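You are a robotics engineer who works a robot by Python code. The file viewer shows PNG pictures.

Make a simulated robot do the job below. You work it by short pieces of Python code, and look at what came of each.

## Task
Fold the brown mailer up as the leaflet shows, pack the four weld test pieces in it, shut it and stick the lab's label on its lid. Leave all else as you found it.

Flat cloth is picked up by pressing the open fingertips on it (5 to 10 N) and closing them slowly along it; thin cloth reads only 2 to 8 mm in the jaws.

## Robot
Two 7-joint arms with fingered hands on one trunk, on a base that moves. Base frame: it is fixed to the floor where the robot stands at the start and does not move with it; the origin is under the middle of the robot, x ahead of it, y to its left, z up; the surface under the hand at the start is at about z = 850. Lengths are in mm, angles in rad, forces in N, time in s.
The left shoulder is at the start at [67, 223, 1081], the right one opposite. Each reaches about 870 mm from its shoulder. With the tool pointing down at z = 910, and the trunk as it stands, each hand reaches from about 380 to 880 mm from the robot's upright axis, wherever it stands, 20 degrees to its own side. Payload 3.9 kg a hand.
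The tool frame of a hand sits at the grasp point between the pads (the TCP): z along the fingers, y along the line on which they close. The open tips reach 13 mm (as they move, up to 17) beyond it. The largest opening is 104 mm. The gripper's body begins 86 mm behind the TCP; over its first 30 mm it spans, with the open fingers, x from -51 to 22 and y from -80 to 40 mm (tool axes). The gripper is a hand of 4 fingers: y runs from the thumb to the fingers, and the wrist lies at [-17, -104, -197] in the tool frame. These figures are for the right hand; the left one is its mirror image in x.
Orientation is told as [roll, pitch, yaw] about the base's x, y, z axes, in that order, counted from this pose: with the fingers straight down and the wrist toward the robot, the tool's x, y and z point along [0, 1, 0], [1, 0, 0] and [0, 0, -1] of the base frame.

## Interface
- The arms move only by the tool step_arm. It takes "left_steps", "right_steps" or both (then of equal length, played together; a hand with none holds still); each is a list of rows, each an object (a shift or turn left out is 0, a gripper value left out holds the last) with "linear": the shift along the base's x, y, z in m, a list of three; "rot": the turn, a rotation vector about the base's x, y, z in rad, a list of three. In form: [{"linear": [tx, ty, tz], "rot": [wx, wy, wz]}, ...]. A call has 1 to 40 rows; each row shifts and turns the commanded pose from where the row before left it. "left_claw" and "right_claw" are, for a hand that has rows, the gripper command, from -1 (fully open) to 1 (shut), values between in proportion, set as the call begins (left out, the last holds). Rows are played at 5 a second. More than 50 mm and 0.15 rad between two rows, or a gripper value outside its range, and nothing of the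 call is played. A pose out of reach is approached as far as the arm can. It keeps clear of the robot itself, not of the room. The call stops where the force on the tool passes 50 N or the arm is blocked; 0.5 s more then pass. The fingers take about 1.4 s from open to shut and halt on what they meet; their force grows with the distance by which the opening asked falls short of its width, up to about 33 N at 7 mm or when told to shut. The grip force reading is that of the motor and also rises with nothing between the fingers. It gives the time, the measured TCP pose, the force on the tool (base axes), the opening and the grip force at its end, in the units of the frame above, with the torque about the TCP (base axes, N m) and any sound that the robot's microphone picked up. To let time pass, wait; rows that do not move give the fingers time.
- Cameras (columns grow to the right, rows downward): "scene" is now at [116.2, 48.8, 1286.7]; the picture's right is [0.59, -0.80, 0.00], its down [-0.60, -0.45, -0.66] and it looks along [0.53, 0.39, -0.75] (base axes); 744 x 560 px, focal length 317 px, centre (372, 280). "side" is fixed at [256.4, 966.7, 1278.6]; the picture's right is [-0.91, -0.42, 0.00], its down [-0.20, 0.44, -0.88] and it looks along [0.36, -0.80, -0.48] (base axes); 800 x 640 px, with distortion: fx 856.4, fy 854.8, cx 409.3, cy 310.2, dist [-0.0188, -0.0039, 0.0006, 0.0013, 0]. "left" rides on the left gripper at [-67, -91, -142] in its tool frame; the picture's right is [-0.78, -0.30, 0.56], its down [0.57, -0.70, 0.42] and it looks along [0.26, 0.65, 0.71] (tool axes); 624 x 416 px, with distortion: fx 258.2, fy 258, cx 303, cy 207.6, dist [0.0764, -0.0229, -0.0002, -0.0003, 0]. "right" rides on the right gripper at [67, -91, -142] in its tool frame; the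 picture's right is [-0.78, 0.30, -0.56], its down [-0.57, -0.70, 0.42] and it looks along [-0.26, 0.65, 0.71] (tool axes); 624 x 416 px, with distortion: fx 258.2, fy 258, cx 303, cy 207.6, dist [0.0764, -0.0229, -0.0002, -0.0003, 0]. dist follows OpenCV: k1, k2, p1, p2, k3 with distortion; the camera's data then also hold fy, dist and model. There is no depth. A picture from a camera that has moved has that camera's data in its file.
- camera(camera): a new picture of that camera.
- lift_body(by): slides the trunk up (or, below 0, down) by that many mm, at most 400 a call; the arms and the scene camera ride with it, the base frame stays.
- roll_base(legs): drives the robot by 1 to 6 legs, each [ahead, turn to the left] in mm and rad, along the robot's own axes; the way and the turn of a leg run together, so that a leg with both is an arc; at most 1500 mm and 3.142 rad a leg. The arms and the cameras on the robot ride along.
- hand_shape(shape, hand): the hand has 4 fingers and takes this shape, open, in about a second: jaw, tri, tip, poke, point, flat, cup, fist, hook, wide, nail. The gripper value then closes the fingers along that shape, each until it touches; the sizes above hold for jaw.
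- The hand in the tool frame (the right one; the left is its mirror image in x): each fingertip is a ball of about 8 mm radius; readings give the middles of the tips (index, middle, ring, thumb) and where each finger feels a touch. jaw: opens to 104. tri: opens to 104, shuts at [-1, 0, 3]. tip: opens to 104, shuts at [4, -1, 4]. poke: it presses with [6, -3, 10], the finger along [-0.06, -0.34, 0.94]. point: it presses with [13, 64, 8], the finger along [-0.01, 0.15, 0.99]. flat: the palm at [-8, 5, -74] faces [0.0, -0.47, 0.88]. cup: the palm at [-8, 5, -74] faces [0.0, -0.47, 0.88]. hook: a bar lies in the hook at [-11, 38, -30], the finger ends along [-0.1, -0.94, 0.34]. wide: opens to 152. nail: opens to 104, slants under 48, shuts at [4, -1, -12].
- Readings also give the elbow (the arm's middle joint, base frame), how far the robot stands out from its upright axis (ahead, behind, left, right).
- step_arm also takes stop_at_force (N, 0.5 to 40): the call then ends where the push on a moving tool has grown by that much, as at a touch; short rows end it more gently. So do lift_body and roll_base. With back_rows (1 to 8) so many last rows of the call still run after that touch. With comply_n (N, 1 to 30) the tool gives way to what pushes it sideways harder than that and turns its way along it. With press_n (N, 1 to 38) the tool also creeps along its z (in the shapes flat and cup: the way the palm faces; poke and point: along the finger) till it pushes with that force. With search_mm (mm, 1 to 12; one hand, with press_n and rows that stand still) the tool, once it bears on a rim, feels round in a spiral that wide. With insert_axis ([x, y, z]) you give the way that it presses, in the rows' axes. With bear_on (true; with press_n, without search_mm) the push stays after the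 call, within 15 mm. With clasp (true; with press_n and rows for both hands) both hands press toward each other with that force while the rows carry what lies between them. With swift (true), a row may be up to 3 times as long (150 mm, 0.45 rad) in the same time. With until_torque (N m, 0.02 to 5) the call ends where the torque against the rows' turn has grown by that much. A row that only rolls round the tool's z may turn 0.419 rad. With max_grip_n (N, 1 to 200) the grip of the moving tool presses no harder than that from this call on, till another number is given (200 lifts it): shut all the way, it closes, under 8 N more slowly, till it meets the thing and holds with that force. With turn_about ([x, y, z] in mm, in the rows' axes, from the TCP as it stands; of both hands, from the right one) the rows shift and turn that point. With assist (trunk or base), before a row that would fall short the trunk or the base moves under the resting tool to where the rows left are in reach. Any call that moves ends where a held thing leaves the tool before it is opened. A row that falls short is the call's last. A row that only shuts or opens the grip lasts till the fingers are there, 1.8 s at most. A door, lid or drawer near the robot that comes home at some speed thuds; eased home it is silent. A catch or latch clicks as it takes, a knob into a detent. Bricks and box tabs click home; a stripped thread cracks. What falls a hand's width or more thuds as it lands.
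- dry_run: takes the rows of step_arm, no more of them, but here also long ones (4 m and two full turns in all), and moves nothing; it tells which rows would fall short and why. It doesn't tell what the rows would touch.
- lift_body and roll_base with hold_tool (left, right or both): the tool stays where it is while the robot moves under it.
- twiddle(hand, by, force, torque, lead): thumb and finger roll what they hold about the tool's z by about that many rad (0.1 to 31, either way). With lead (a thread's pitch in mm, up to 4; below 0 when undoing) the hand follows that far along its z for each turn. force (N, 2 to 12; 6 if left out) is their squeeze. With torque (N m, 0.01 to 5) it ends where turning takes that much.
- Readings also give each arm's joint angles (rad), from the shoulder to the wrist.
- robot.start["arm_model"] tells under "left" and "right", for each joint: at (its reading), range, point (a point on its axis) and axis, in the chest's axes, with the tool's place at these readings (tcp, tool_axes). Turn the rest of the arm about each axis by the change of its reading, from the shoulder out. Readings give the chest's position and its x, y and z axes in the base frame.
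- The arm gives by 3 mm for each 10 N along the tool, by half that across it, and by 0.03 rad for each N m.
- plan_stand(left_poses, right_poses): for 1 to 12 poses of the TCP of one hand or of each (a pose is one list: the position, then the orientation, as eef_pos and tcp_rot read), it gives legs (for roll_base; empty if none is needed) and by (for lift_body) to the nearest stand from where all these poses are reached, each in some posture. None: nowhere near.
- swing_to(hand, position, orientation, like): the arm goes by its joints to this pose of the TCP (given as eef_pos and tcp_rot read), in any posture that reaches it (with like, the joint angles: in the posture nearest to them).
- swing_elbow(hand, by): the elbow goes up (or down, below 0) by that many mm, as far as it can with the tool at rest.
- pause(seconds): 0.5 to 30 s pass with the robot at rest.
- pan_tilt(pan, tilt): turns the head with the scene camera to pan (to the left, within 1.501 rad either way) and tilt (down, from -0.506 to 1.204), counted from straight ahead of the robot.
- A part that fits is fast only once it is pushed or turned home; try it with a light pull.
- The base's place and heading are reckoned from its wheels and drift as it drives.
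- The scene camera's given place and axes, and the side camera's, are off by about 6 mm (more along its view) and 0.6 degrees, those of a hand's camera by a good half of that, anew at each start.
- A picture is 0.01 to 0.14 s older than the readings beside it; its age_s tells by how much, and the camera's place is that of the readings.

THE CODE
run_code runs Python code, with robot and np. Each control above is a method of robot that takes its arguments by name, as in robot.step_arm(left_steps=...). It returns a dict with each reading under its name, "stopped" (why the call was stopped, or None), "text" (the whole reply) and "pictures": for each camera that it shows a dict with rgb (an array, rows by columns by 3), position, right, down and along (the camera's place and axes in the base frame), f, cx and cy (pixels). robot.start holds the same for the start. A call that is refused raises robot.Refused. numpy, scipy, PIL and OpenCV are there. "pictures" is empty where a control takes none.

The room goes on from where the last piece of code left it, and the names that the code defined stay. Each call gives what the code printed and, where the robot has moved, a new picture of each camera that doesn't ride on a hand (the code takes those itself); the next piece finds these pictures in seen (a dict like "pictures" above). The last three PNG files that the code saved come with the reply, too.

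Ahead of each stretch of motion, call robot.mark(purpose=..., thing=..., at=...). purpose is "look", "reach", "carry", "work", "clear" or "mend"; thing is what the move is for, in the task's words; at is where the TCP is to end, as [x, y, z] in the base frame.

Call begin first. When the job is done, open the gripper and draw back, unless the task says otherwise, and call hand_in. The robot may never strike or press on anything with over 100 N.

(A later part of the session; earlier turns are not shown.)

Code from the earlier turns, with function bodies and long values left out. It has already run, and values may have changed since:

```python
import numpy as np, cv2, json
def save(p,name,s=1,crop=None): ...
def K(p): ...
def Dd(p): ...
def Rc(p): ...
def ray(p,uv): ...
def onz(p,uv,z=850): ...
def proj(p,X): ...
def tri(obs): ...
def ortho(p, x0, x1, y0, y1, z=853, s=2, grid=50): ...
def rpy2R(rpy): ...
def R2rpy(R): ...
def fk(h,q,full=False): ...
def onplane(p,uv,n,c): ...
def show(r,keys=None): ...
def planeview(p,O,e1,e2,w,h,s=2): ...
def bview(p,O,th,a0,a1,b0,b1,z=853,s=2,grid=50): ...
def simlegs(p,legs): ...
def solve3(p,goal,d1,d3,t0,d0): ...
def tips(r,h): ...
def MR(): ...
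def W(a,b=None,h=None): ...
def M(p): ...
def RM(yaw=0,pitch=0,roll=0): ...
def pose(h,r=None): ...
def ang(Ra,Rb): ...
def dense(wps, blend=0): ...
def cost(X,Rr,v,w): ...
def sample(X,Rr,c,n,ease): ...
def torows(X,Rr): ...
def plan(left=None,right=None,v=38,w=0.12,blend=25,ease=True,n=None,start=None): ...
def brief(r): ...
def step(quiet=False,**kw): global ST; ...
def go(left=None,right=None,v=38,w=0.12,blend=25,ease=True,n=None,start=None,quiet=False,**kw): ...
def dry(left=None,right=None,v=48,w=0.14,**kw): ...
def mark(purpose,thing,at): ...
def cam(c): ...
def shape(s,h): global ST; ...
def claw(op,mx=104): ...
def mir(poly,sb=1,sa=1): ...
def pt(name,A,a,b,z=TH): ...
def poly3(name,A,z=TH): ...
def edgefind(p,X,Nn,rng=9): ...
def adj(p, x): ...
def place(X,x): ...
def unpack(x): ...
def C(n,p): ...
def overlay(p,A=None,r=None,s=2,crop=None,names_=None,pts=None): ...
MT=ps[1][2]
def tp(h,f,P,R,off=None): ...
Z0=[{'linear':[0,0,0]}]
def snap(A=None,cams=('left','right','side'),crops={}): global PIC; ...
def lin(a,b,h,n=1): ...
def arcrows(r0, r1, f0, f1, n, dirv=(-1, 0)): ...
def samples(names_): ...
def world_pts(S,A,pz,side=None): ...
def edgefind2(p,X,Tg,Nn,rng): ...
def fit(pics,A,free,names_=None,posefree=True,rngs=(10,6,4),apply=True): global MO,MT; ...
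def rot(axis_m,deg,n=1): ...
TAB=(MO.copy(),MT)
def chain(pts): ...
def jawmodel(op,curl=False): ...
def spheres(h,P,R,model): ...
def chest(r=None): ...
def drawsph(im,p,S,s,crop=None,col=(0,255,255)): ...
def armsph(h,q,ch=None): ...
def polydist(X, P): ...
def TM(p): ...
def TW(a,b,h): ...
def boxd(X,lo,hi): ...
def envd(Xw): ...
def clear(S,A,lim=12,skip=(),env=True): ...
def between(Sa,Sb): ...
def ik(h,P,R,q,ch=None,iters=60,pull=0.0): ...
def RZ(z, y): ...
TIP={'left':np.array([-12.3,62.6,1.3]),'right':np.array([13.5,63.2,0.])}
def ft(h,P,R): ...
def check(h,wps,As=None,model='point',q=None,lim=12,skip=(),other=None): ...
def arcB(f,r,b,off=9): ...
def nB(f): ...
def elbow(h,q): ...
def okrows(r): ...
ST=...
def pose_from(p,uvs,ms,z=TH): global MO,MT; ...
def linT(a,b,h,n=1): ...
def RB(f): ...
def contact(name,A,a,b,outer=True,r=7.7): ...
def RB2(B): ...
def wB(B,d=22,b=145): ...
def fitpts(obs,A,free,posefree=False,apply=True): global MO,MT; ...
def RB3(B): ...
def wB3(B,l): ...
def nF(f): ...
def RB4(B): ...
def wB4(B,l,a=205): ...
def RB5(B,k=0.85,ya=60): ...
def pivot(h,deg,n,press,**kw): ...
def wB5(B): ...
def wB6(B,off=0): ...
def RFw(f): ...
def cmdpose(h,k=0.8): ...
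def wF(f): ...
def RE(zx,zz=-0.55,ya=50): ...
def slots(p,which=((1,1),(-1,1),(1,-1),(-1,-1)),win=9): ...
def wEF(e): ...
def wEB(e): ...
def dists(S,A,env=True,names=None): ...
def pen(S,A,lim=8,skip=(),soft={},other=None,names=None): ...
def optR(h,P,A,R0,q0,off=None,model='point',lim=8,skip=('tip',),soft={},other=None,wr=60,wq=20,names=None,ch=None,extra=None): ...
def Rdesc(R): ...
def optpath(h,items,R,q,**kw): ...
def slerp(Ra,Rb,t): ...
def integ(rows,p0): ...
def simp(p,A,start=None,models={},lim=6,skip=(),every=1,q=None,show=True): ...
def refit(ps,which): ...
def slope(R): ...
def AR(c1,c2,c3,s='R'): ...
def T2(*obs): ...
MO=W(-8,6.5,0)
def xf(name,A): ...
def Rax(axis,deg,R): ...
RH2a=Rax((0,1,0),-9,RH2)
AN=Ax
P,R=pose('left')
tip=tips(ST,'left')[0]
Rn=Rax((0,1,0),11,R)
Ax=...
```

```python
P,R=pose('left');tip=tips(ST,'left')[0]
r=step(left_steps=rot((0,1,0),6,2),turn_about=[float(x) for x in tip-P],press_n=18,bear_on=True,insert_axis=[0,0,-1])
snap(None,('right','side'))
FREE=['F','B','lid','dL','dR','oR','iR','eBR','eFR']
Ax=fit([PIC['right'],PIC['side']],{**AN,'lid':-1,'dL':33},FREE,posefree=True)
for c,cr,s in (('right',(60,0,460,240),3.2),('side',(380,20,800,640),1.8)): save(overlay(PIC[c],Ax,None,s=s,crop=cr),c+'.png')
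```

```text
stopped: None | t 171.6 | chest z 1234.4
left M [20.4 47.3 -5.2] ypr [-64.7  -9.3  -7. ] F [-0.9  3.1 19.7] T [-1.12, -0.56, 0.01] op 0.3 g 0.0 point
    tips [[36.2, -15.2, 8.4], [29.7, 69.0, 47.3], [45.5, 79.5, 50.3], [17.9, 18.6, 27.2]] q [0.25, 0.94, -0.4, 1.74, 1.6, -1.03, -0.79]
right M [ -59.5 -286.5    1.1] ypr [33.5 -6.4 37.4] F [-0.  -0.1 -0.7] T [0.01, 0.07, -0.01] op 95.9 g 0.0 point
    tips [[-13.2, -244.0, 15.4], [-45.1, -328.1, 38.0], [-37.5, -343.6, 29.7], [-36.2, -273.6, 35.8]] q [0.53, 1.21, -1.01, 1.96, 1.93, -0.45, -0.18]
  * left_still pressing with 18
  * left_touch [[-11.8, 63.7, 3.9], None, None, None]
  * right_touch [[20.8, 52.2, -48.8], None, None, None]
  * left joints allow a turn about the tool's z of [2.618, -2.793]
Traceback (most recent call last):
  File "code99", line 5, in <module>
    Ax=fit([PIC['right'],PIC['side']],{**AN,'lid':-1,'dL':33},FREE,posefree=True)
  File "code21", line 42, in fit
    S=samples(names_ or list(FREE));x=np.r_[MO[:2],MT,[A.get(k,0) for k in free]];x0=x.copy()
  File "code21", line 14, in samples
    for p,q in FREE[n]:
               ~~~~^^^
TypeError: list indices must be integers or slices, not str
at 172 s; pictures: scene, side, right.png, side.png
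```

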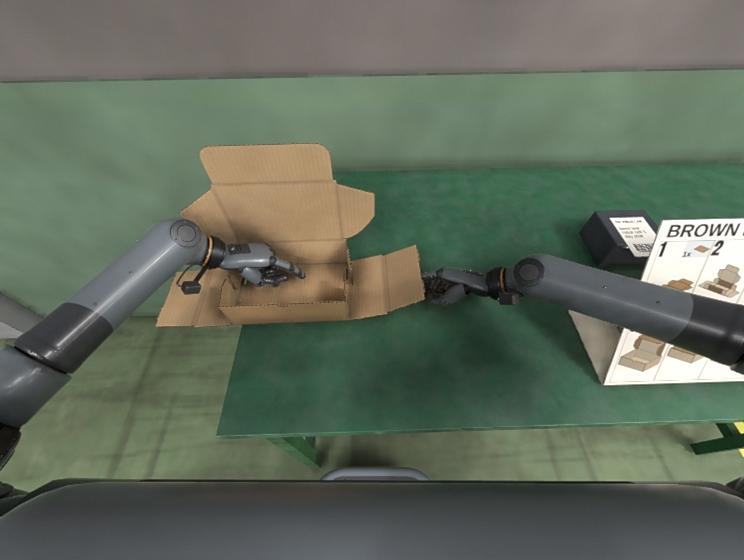

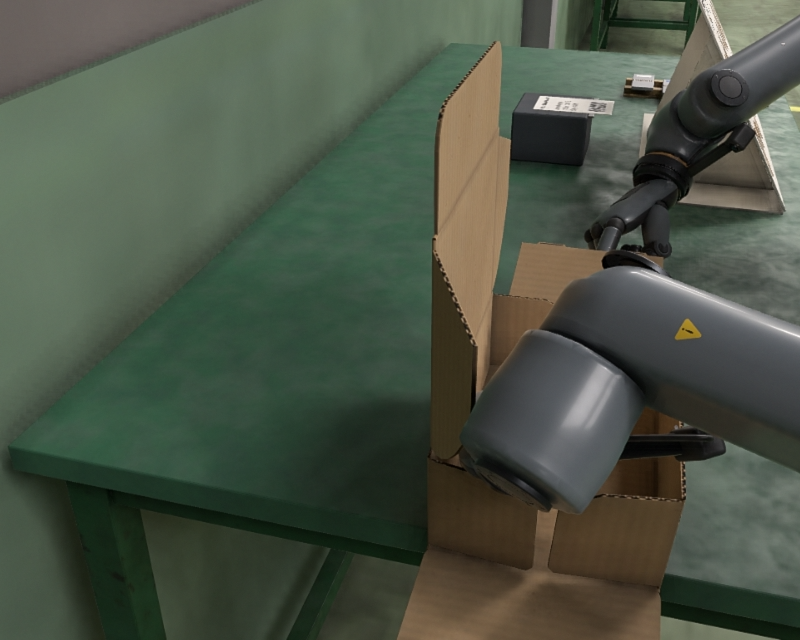

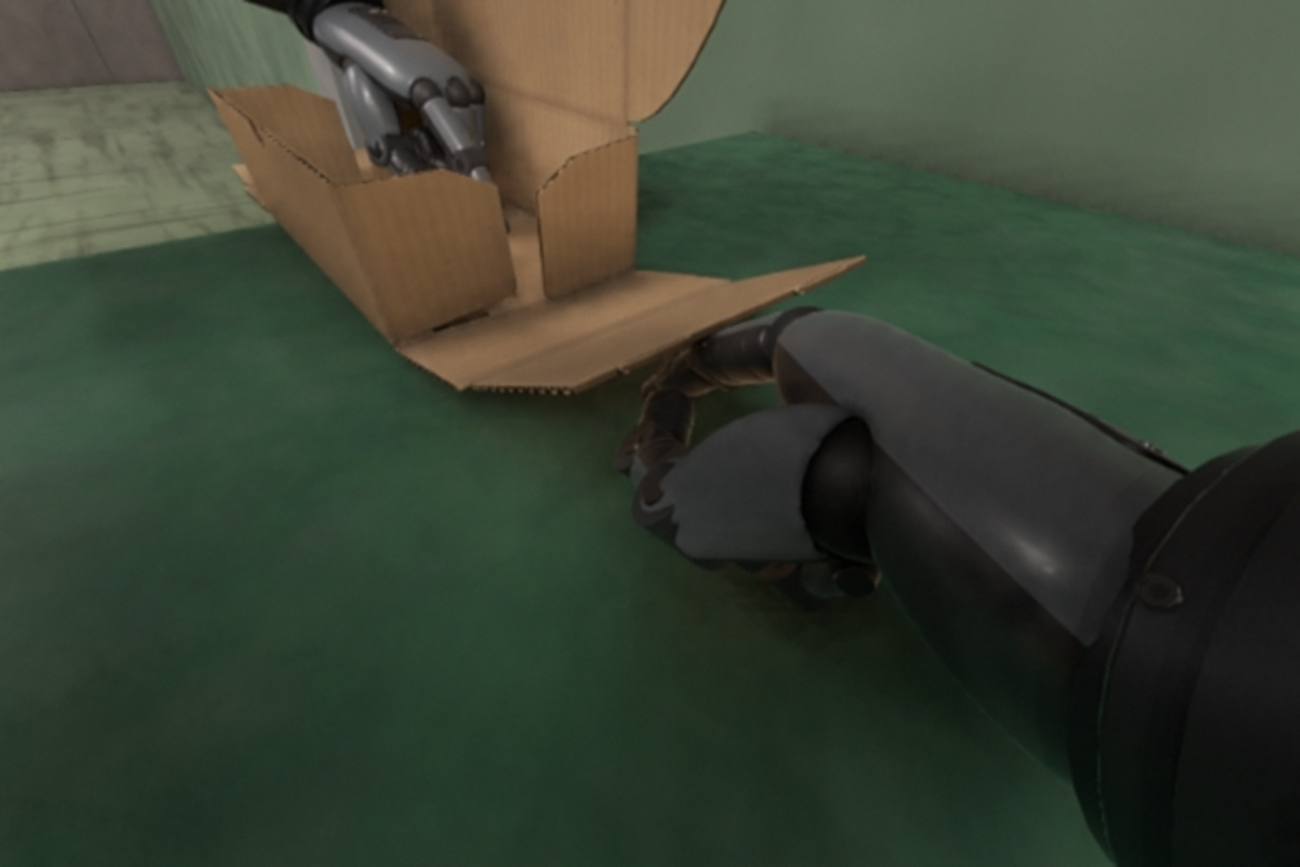

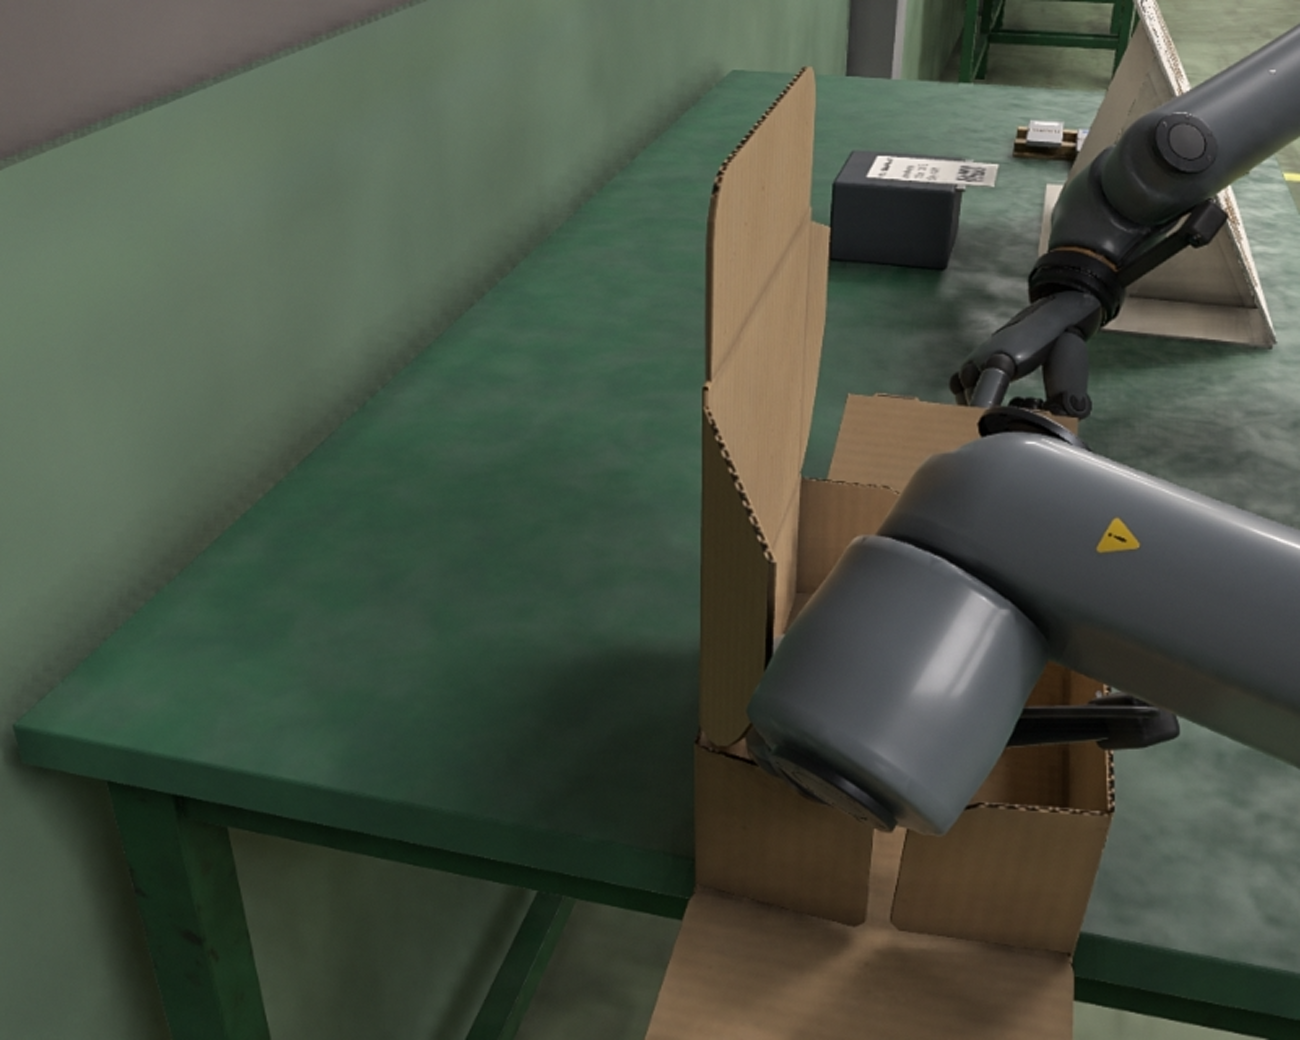

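```python
import linecache
src=''.join(linecache.getlines('code21'))
exec(src[:src.index('def samples')])
FR=['F','B','lid','dL','dR','oR','iR','eBR','eFR']
Ax=fit([PIC['right'],PIC['side']],{**AN,'B':88,'lid':-1,'dL':31,'eBR':74},FR,posefree=True)
Ax=fit([PIC['right'],PIC['side']],Ax,FR,posefree=True,rngs=(4,3))
for c,cr,s in (('right',(160,30,400,210),5),('side',(380,20,800,640),1.8)): save(overlay(PIC[c],Ax,None,s=s,crop=cr),c+'.png')
print(pt('eBR',Ax,83,-191.5,0),pt('eBR',Ax,79.5,-187.5,0))
```

```text
shift [-0.   0.1] turn -0.02 {'F': np.float64(86.8), 'B': np.float64(87.5), 'lid': np.float64(3.3), 'dL': np.float64(28.3), 'dR': np.float64(1.3), 'oR': np.float64(14.6), 'iR': np.float64(5.1), 'eBR': np.float64(80.5), 'eFR': np.float64(92.1)} [(104, 0.45), (87, 0.3)]
shift [-0.   0.1] turn 0.01 {'F': np.float64(86.8), 'B': np.float64(86.1), 'lid': np.float64(5.2), 'dL': np.float64(29.2), 'dR': np.float64(2.1), 'oR': np.float64(14.6), 'iR': np.float64(5.1), 'eBR': np.float64(81.6), 'eFR': np.float64(92.0)} [(91, 0.39), (94, 0.22)]
[   5.  -130.2   12.4] [   8.8 -129.6    8.6]
at 172 s; pictures: right.png, side.png
```

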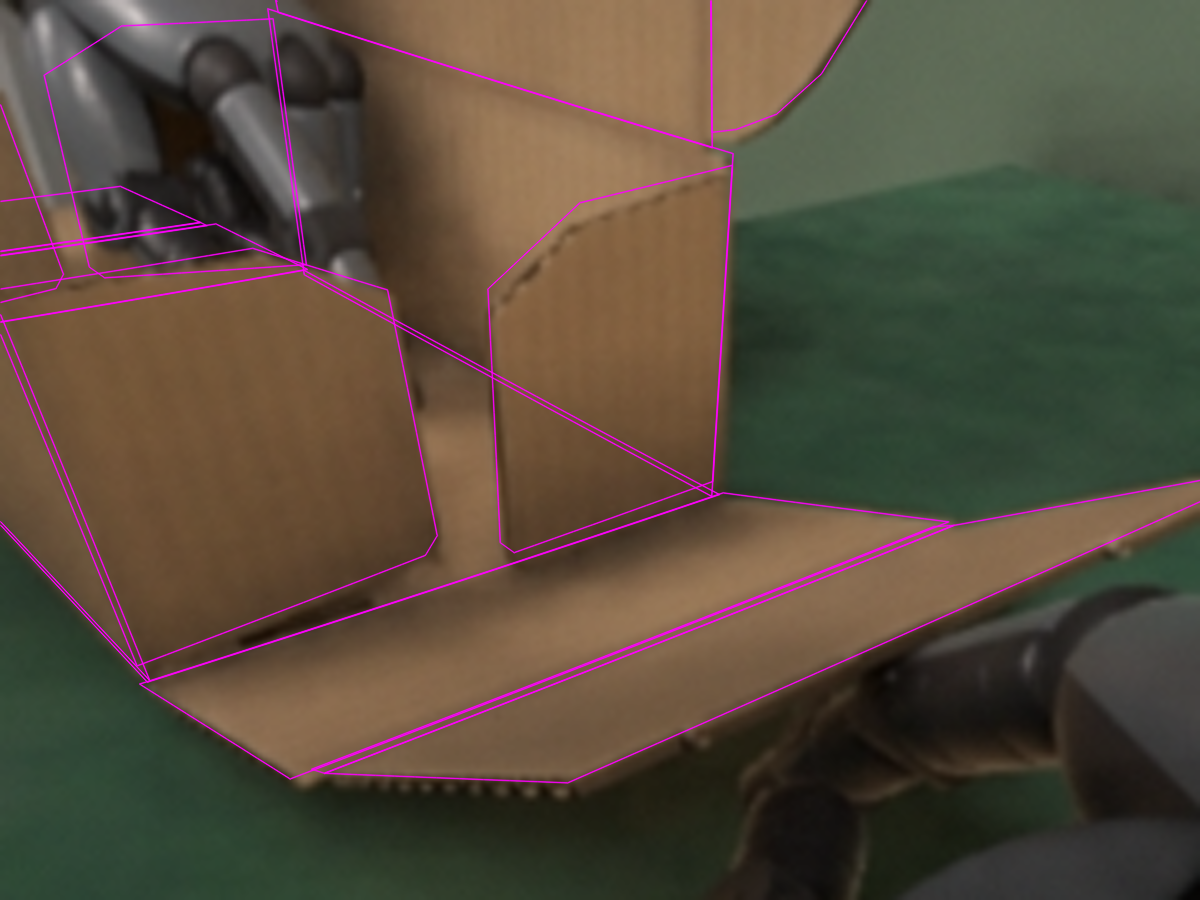

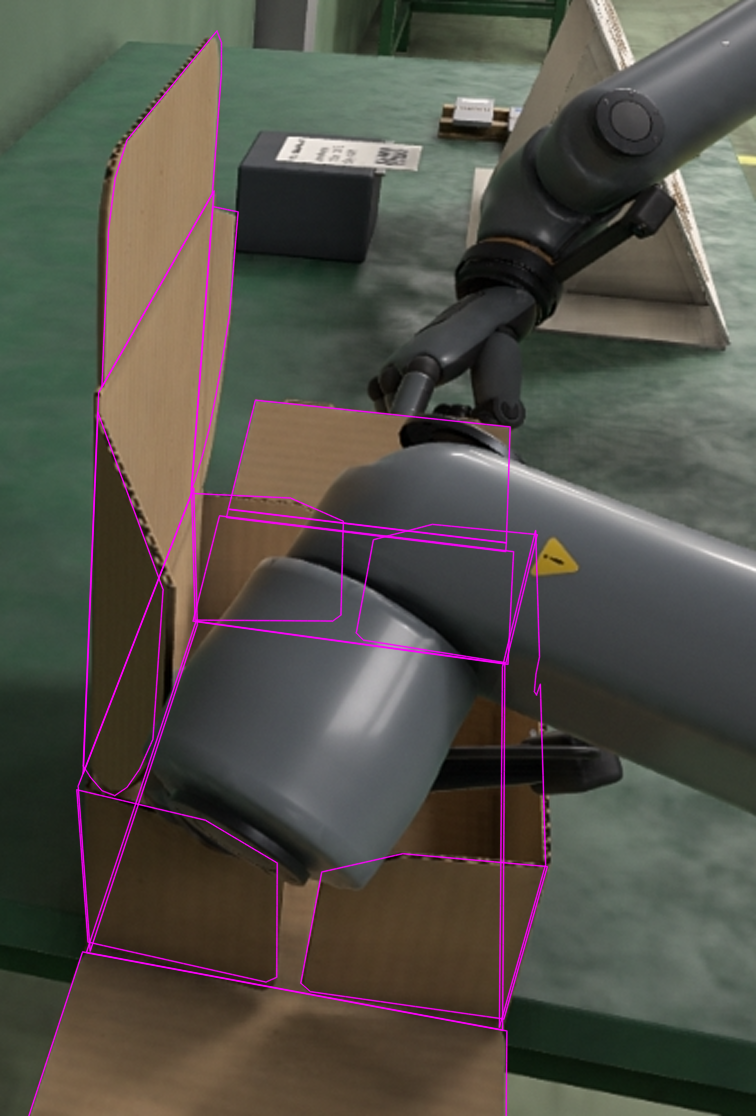

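```python
AN={**Ax,'B':88.3,'lid':2.5,'eBR':79,'dR':1}
RS=pose('right')[1];RJ=RM(88,0,0)
seq=[(28,11,9,30,0.0),(42,11,9,34,0.15),(58,12,10,40,0.38),(74,13,11,45,0.6),(89,16,13,50,0.82)]
As=[{**AN,'oR':a,'sR':b,'iR':c,'eBR':90} for a,b,c,s,t in seq]
Ps=[contact('iR',A,-12,-206.5-s[3]) for A,s in zip(As,seq)];print(np.round(Ps).tolist())
PRaise=[ft('right',P,slerp(RS,RJ,s[4])) for P,s in zip(Ps,seq)]
othL={**spheres('left',*pose('left'),'point'),**armsph('left',ST['left_joint angles'])}
check('right',PRaise,As,lim=10,skip=('tip',),other=othL)
p=plan(right=PRaise,v=22,w=0.09,blend=12)
t=robot.dry_run(**p)['text'];print(len(p['right_steps']),t[:60])
if t.startswith('every row'):
    mark('work','right side wall of the mailer',PRaise[-1][0])
    r=step(**p)
    snap(As[-1],('right','left','side'),{'side':(380,100,800,500)})
```

```text
[[-12.0, -222.0, 59.0], [-12.0, -207.0, 85.0], [-12.0, -180.0, 112.0], [-12.0, -145.0, 130.0], [-12.0, -105.0, 135.0]]
0 ikerr 0 [0.63, 1.27, -1.07, 2.07, 1.83, -0.42, 0.03] [('index', 'iR', -2), ('thumb', 'iR', 6)] (204, 'tip', 'index')
1 ikerr 0 [0.71, 1.26, -1.04, 2.08, 1.82, -0.52, -0.04] [('index', 'iR', 1)] (196, 'tip', 'index')
2 ikerr 0 [0.83, 1.19, -1.03, 2.06, 1.79, -0.68, -0.14] [('index', 'iR', 3)] (182, 'tip', 'index')
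3 ikerr 0 [0.95, 1.08, -1.05, 2.01, 1.73, -0.81, -0.22] [('index', 'iR', 4)] (158, 'tip', 'index')
4 ikerr 0 [1.08, 0.92, -1.1, 1.93, 1.67, -0.92, -0.31] [('index', 'iR', 5)] (128, 'tip', 'index')
14 every row is in reach
right fingertips at the last pose, as 
stopped: None | t 174.9 | chest z 1235.8
left M [20.8 46.9 -4.3] ypr [-64.6  -9.5  -6.9] F [ 1.4  1.3 18.3] T [-1.08, -0.57, 0.1] op 95.9 g 0.1 point
    tips [[35.4, -13.6, 7.1], [29.9, 68.8, 48.2], [45.9, 80.2, 50.3], [18.2, 18.3, 28.2]] q [0.25, 0.94, -0.4, 1.74, 1.6, -1.03, -0.78]
right M [ -12.1 -168.3  131.2] ypr [78.5 -3.5  5.7] F [ 0.7 -2.6 -0.2] T [0.04, -0.02, 0.02] op 95.9 g 0.1 point
    tips [[-13.1, -105.1, 136.1], [2.0, -181.5, 185.4], [19.7, -188.4, 187.3], [-20.9, -137.5, 160.9]] q [1.07, 0.92, -1.09, 1.94, 1.65, -0.92, -0.29]
  * left_still pressing with 18
  * left_touch [[-9.7, 64.3, 4.7], None, [42.0, 32.0, -79.7], None]
  * right_touch [[18.1, 67.3, 6.6], None, None, None]
  * right joints allow a turn about the tool's z of [2.967, -2.793]
at 175 s; pictures: scene, side, right.png, left.png, side.png
```

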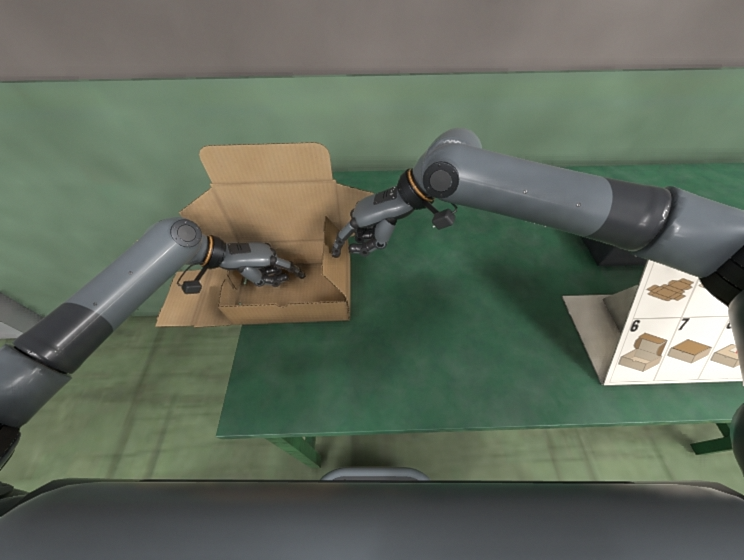

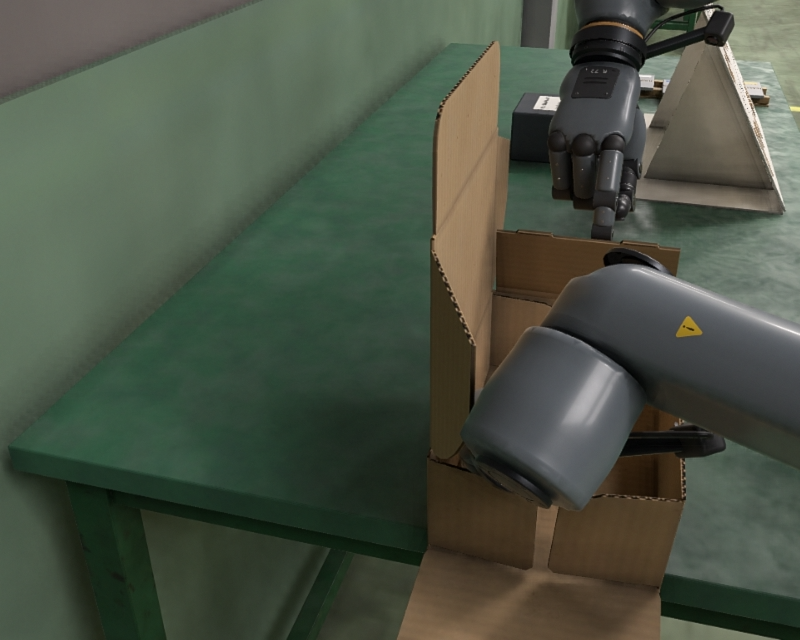

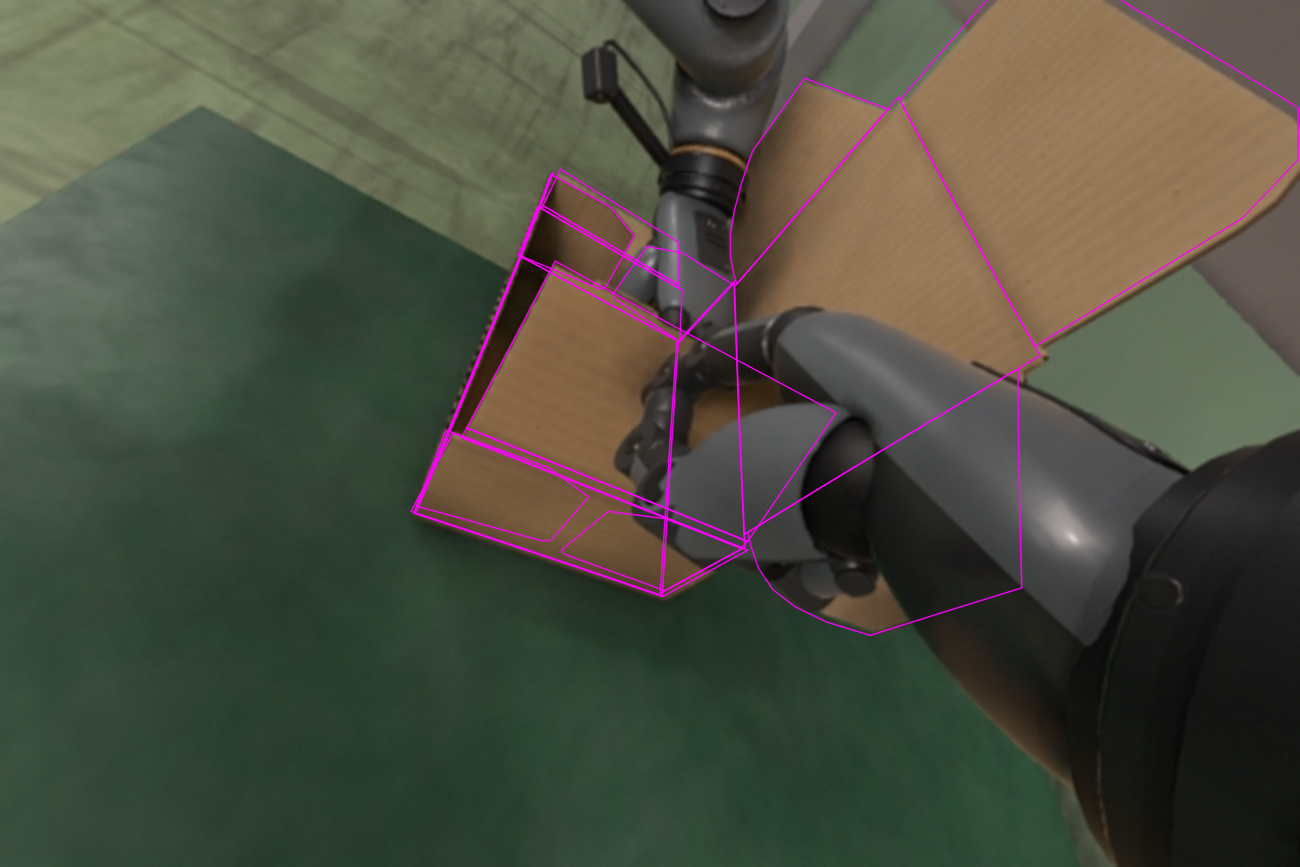

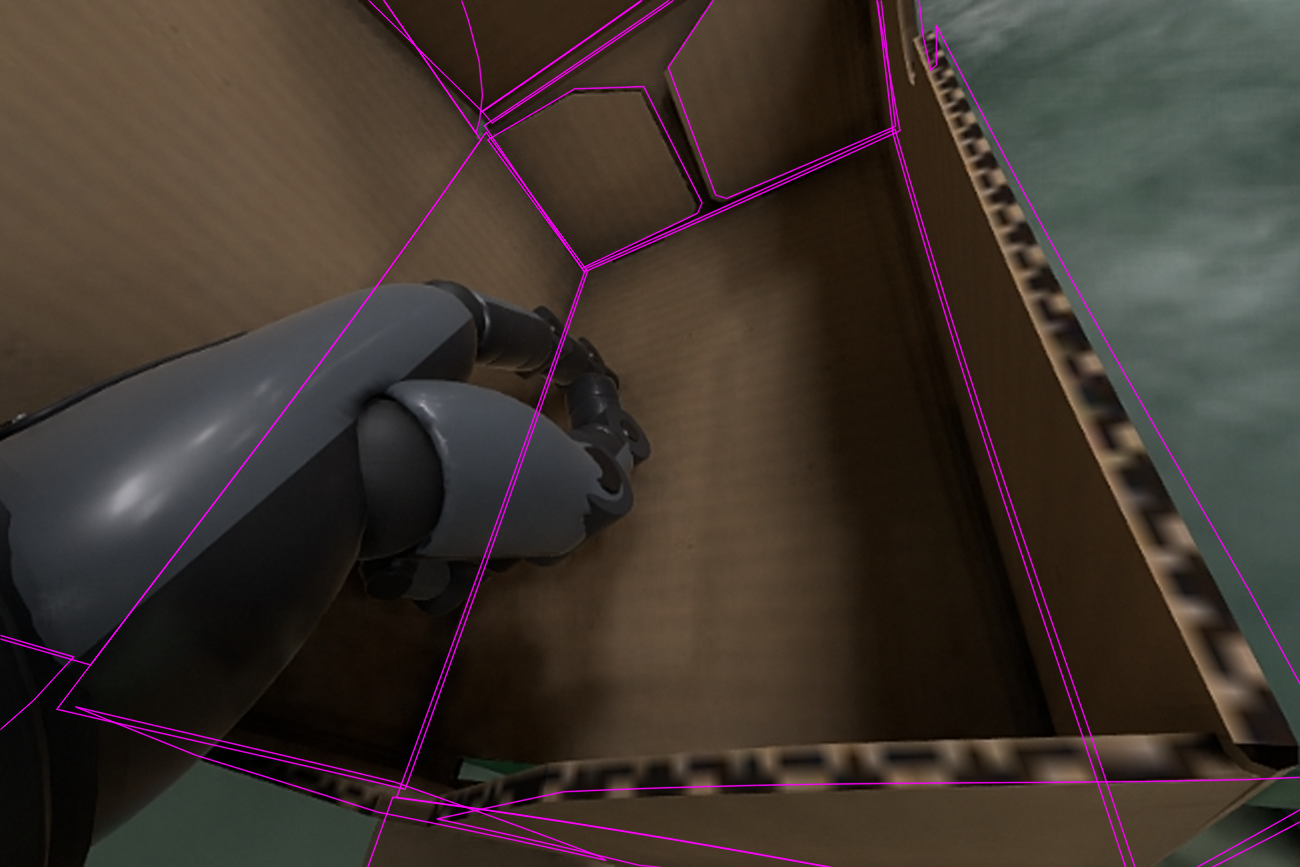

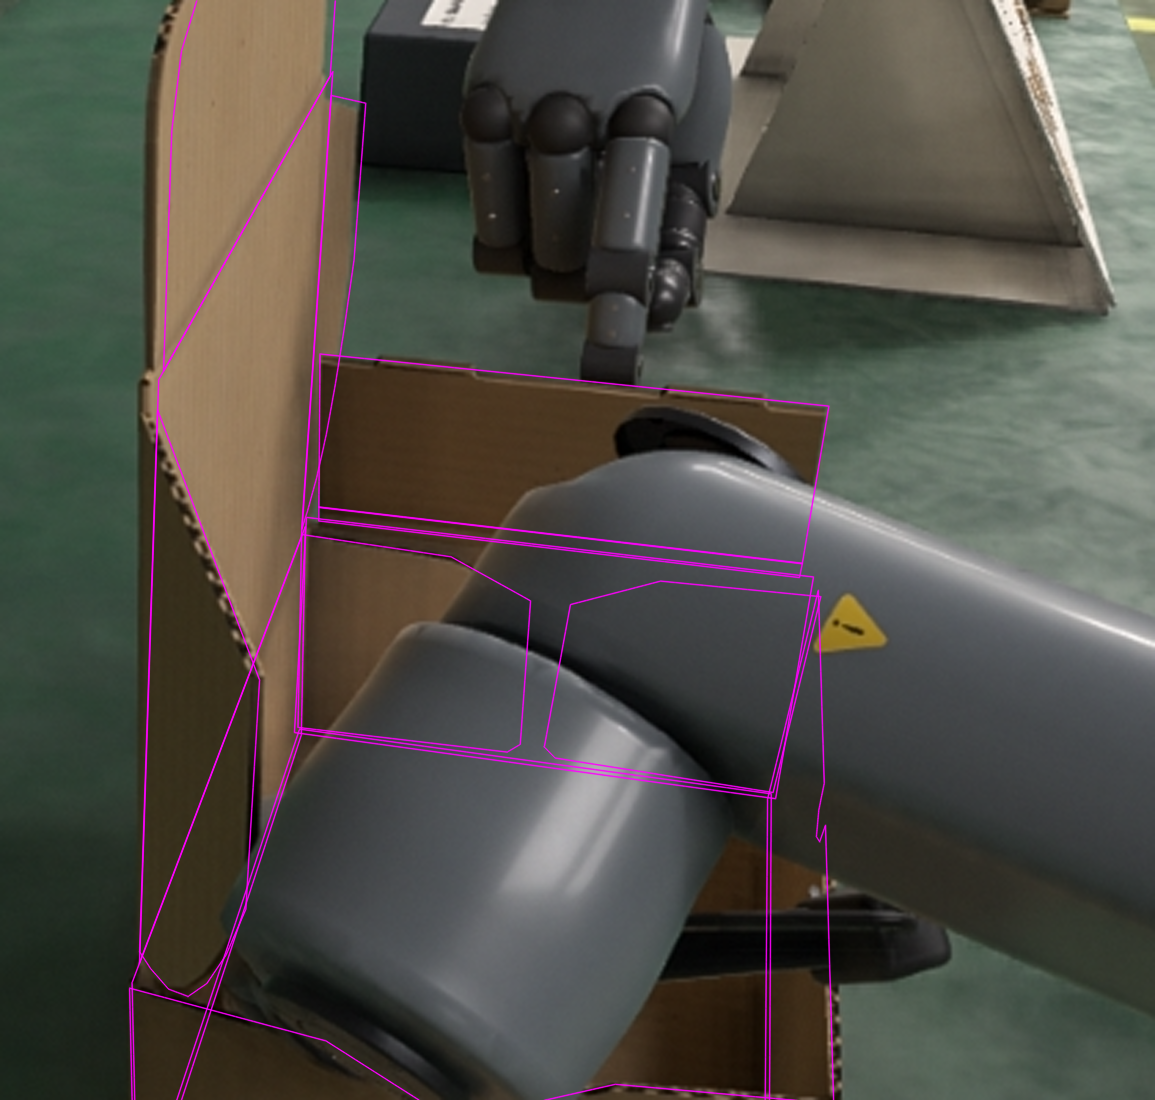

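```python
R0=pose('right')[1]
seq=[(90,30,22,51,0.5),(90,44,32,52,0.85),(90,56,42,52,1)]
As=[{**AN,'oR':a,'sR':b,'iR':c,'eBR':90} for a,b,c,s,t in seq]
Ps=[contact('iR',A,-13,-206.5-s[3]) for A,s in zip(As,seq)];print(np.round(Ps).tolist())
PRoll=[ft('right',P,slerp(R0,RJ,s[4])) for P,s in zip(Ps,seq)]
check('right',PRoll,As,lim=10,skip=('tip',),other=othL)
mark('work','right inner wall of the mailer',PRoll[-1][0])
r=go(right=PRoll,v=16,w=0.09,blend=10)
snap(As[-1],('right','left','side'),{'side':(430,180,750,420),'left':(120,0,520,200),'right':(160,100,460,330)})
```

```text
[[-13.0, -83.0, 124.0], [-13.0, -68.0, 106.0], [-13.0, -63.0, 86.0]]
0 ikerr 0 [1.11, 0.83, -1.13, 1.88, 1.61, -0.94, -0.34] [('index', 'iR', 7)] (106, 'tip', 'index')
1 ikerr 0 [1.13, 0.77, -1.17, 1.82, 1.57, -0.94, -0.39] [('index', 'iR', 8)] (85, 'tip', 'index')
2 ikerr 1 [1.12, 0.73, -1.2, 1.79, 1.55, -0.93, -0.43] [('index', 'iR', 8)] (71, 'tip', 'index')
stopped: None | t 176.6 | chest z 1238.4
left M [20.7 47.4 -4.1] ypr [-64.6  -9.3  -7. ] F [ 1.4  2.3 18.4] T [-1.07, -0.52, 0.1] op 0.3 g 0.1 point
    tips [[35.3, -13.1, 7.2], [30.0, 69.2, 48.4], [46.0, 80.7, 50.5], [18.2, 18.8, 28.4]] q [0.25, 0.94, -0.4, 1.74, 1.59, -1.02, -0.79]
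right M [  -0.5 -127.5   86.7] ypr [88.1 -0.3  0.1] F [ 0.4 -0.5  1.2] T [0.1, 0.03, 0.02] op 0.0 g 0.1 point
    tips [[-11.0, -62.8, 88.5], [10.2, -135.0, 142.7], [28.5, -138.8, 146.6], [-17.0, -96.9, 113.2]] q [1.11, 0.73, -1.2, 1.78, 1.55, -0.92, -0.44]
  * left_still pressing with 18
  * left_touch [[-12.0, 63.1, 5.4], None, None, None]
  * right_touch [[13.1, 65.3, 4.9], None, None, None]
  * right joints allow a turn about the tool's z of [3.142, -2.618]
at 177 s; pictures: scene, side, right.png, left.png, side.png
```

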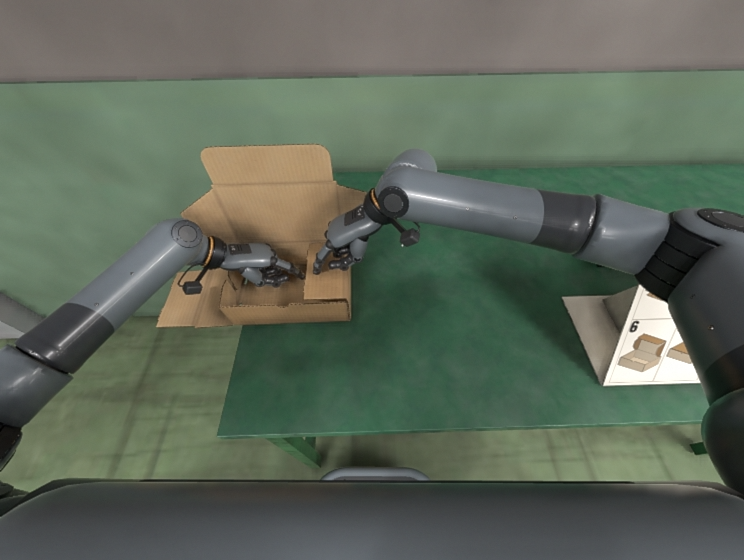

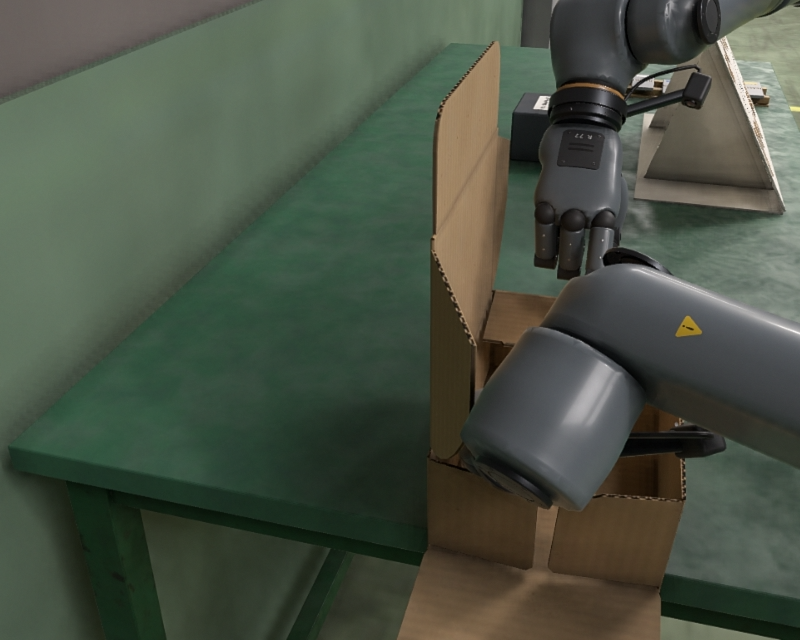

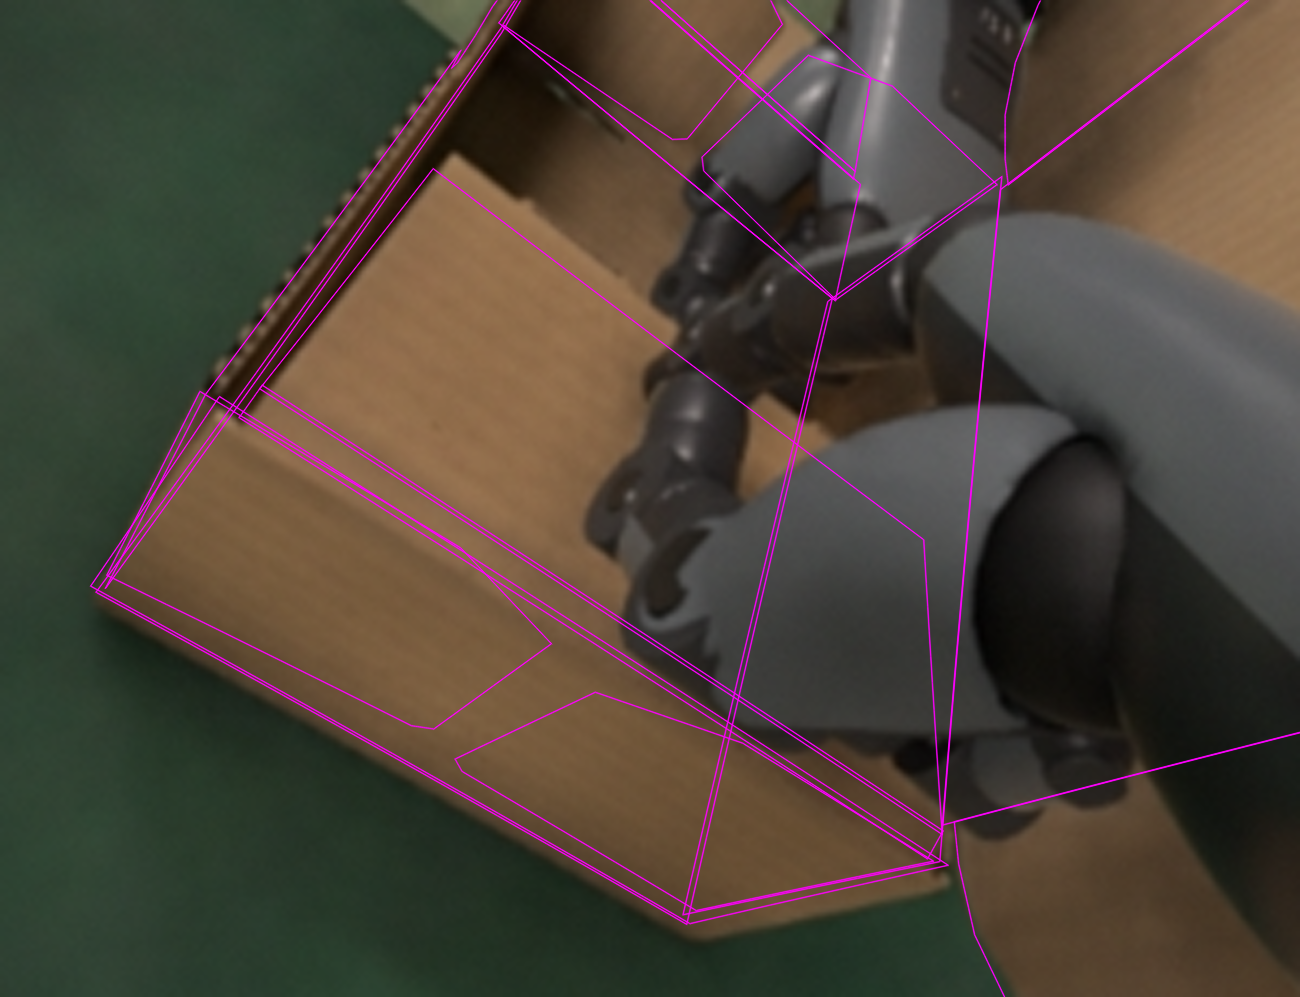

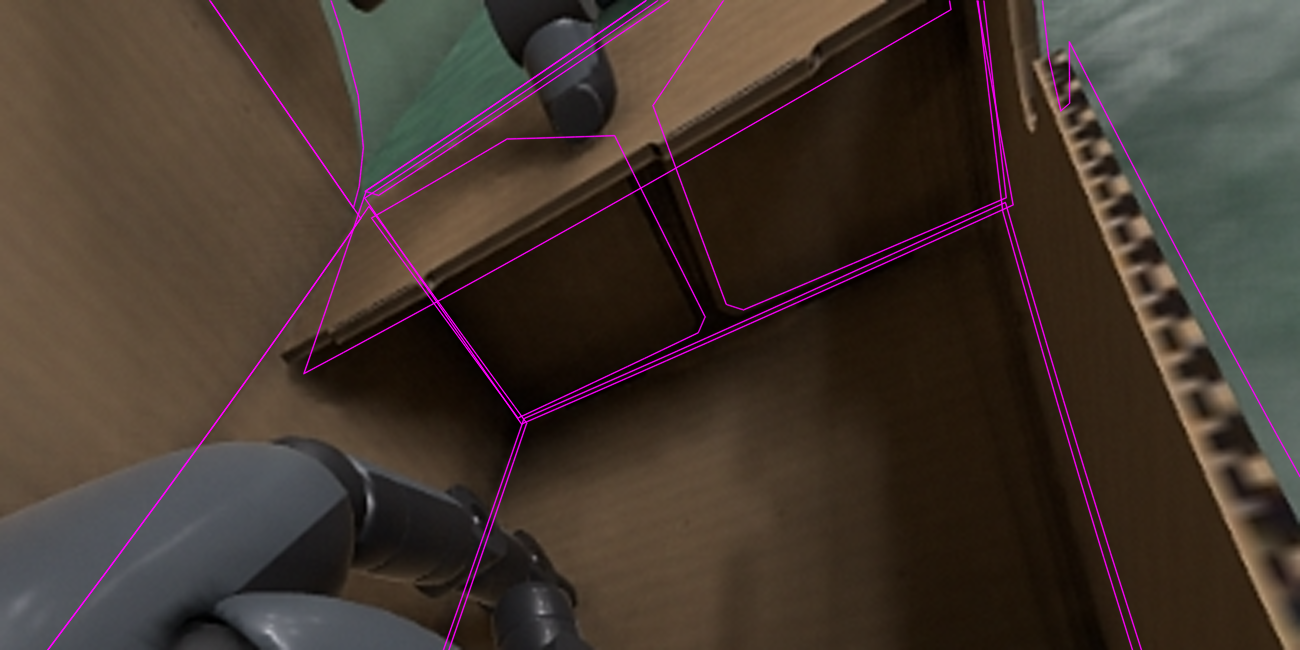

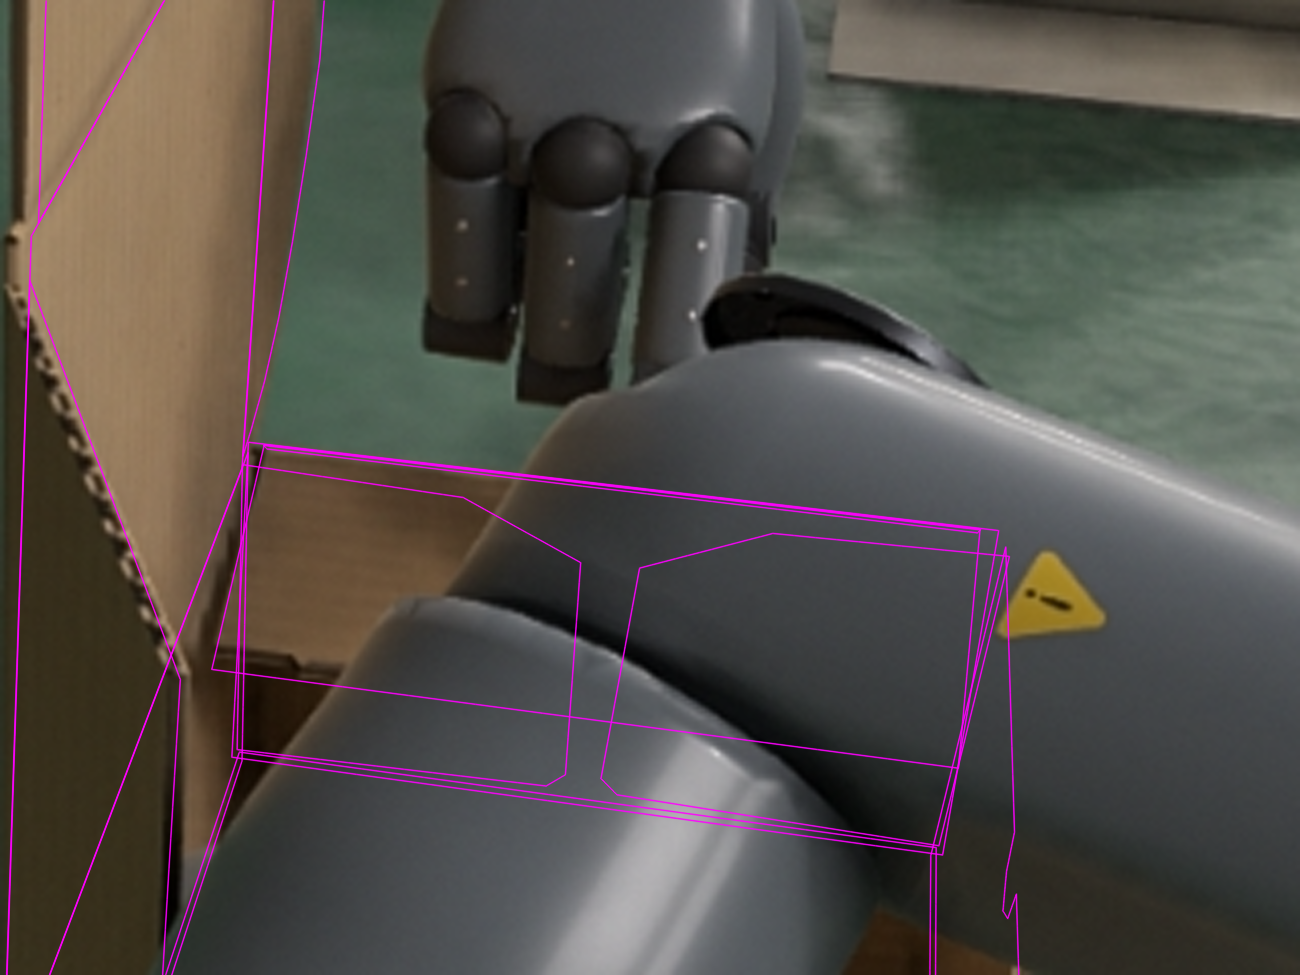

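```python
mark('work','right inner wall of the mailer',W(0,-118.5,33))
r=shape('jaw','right');brief(r)
snap(As[-1],('right','left'),{'left':(120,0,520,200)})
```

```text
stopped: None | t 177.5 | chest z 1237.2
left M [21.5 46.1 -3.7] ypr [-64.4  -9.1  -6.8] F [ 1.4  4.  17.5] T [-1.07, -0.52, 0.23] op 96.0 g 0.0 point
    tips [[36.0, -14.6, 7.8], [30.6, 67.7, 49.0], [47.1, 79.7, 51.7], [19.1, 17.4, 28.6]] q [0.25, 0.94, -0.4, 1.73, 1.59, -1.02, -0.78]
right M [   1.  -130.4   94.2] ypr [87.8 -0.8 -0.6] F [-2.6 -7.5 16.1] T [0.55, -0.04, -0.05] op 85.6 g 0.1 jaw
    tips [[-8.8, -70.3, 91.6], [13.1, -92.5, 91.5], [36.4, -80.1, 92.7], [-5.1, -184.5, 89.7]] q [1.11, 0.74, -1.19, 1.79, 1.55, -0.92, -0.44]
  * left_still pressing with 18
  * left_touch [[-11.0, 64.4, 5.2], None, [42.3, 31.6, -80.2], None]
  * right_touch [[12.5, 56.9, 10.2], [-8.3, 36.0, 10.7], None, None]
at 178 s; pictures: scene, side, right.png, left.png
```

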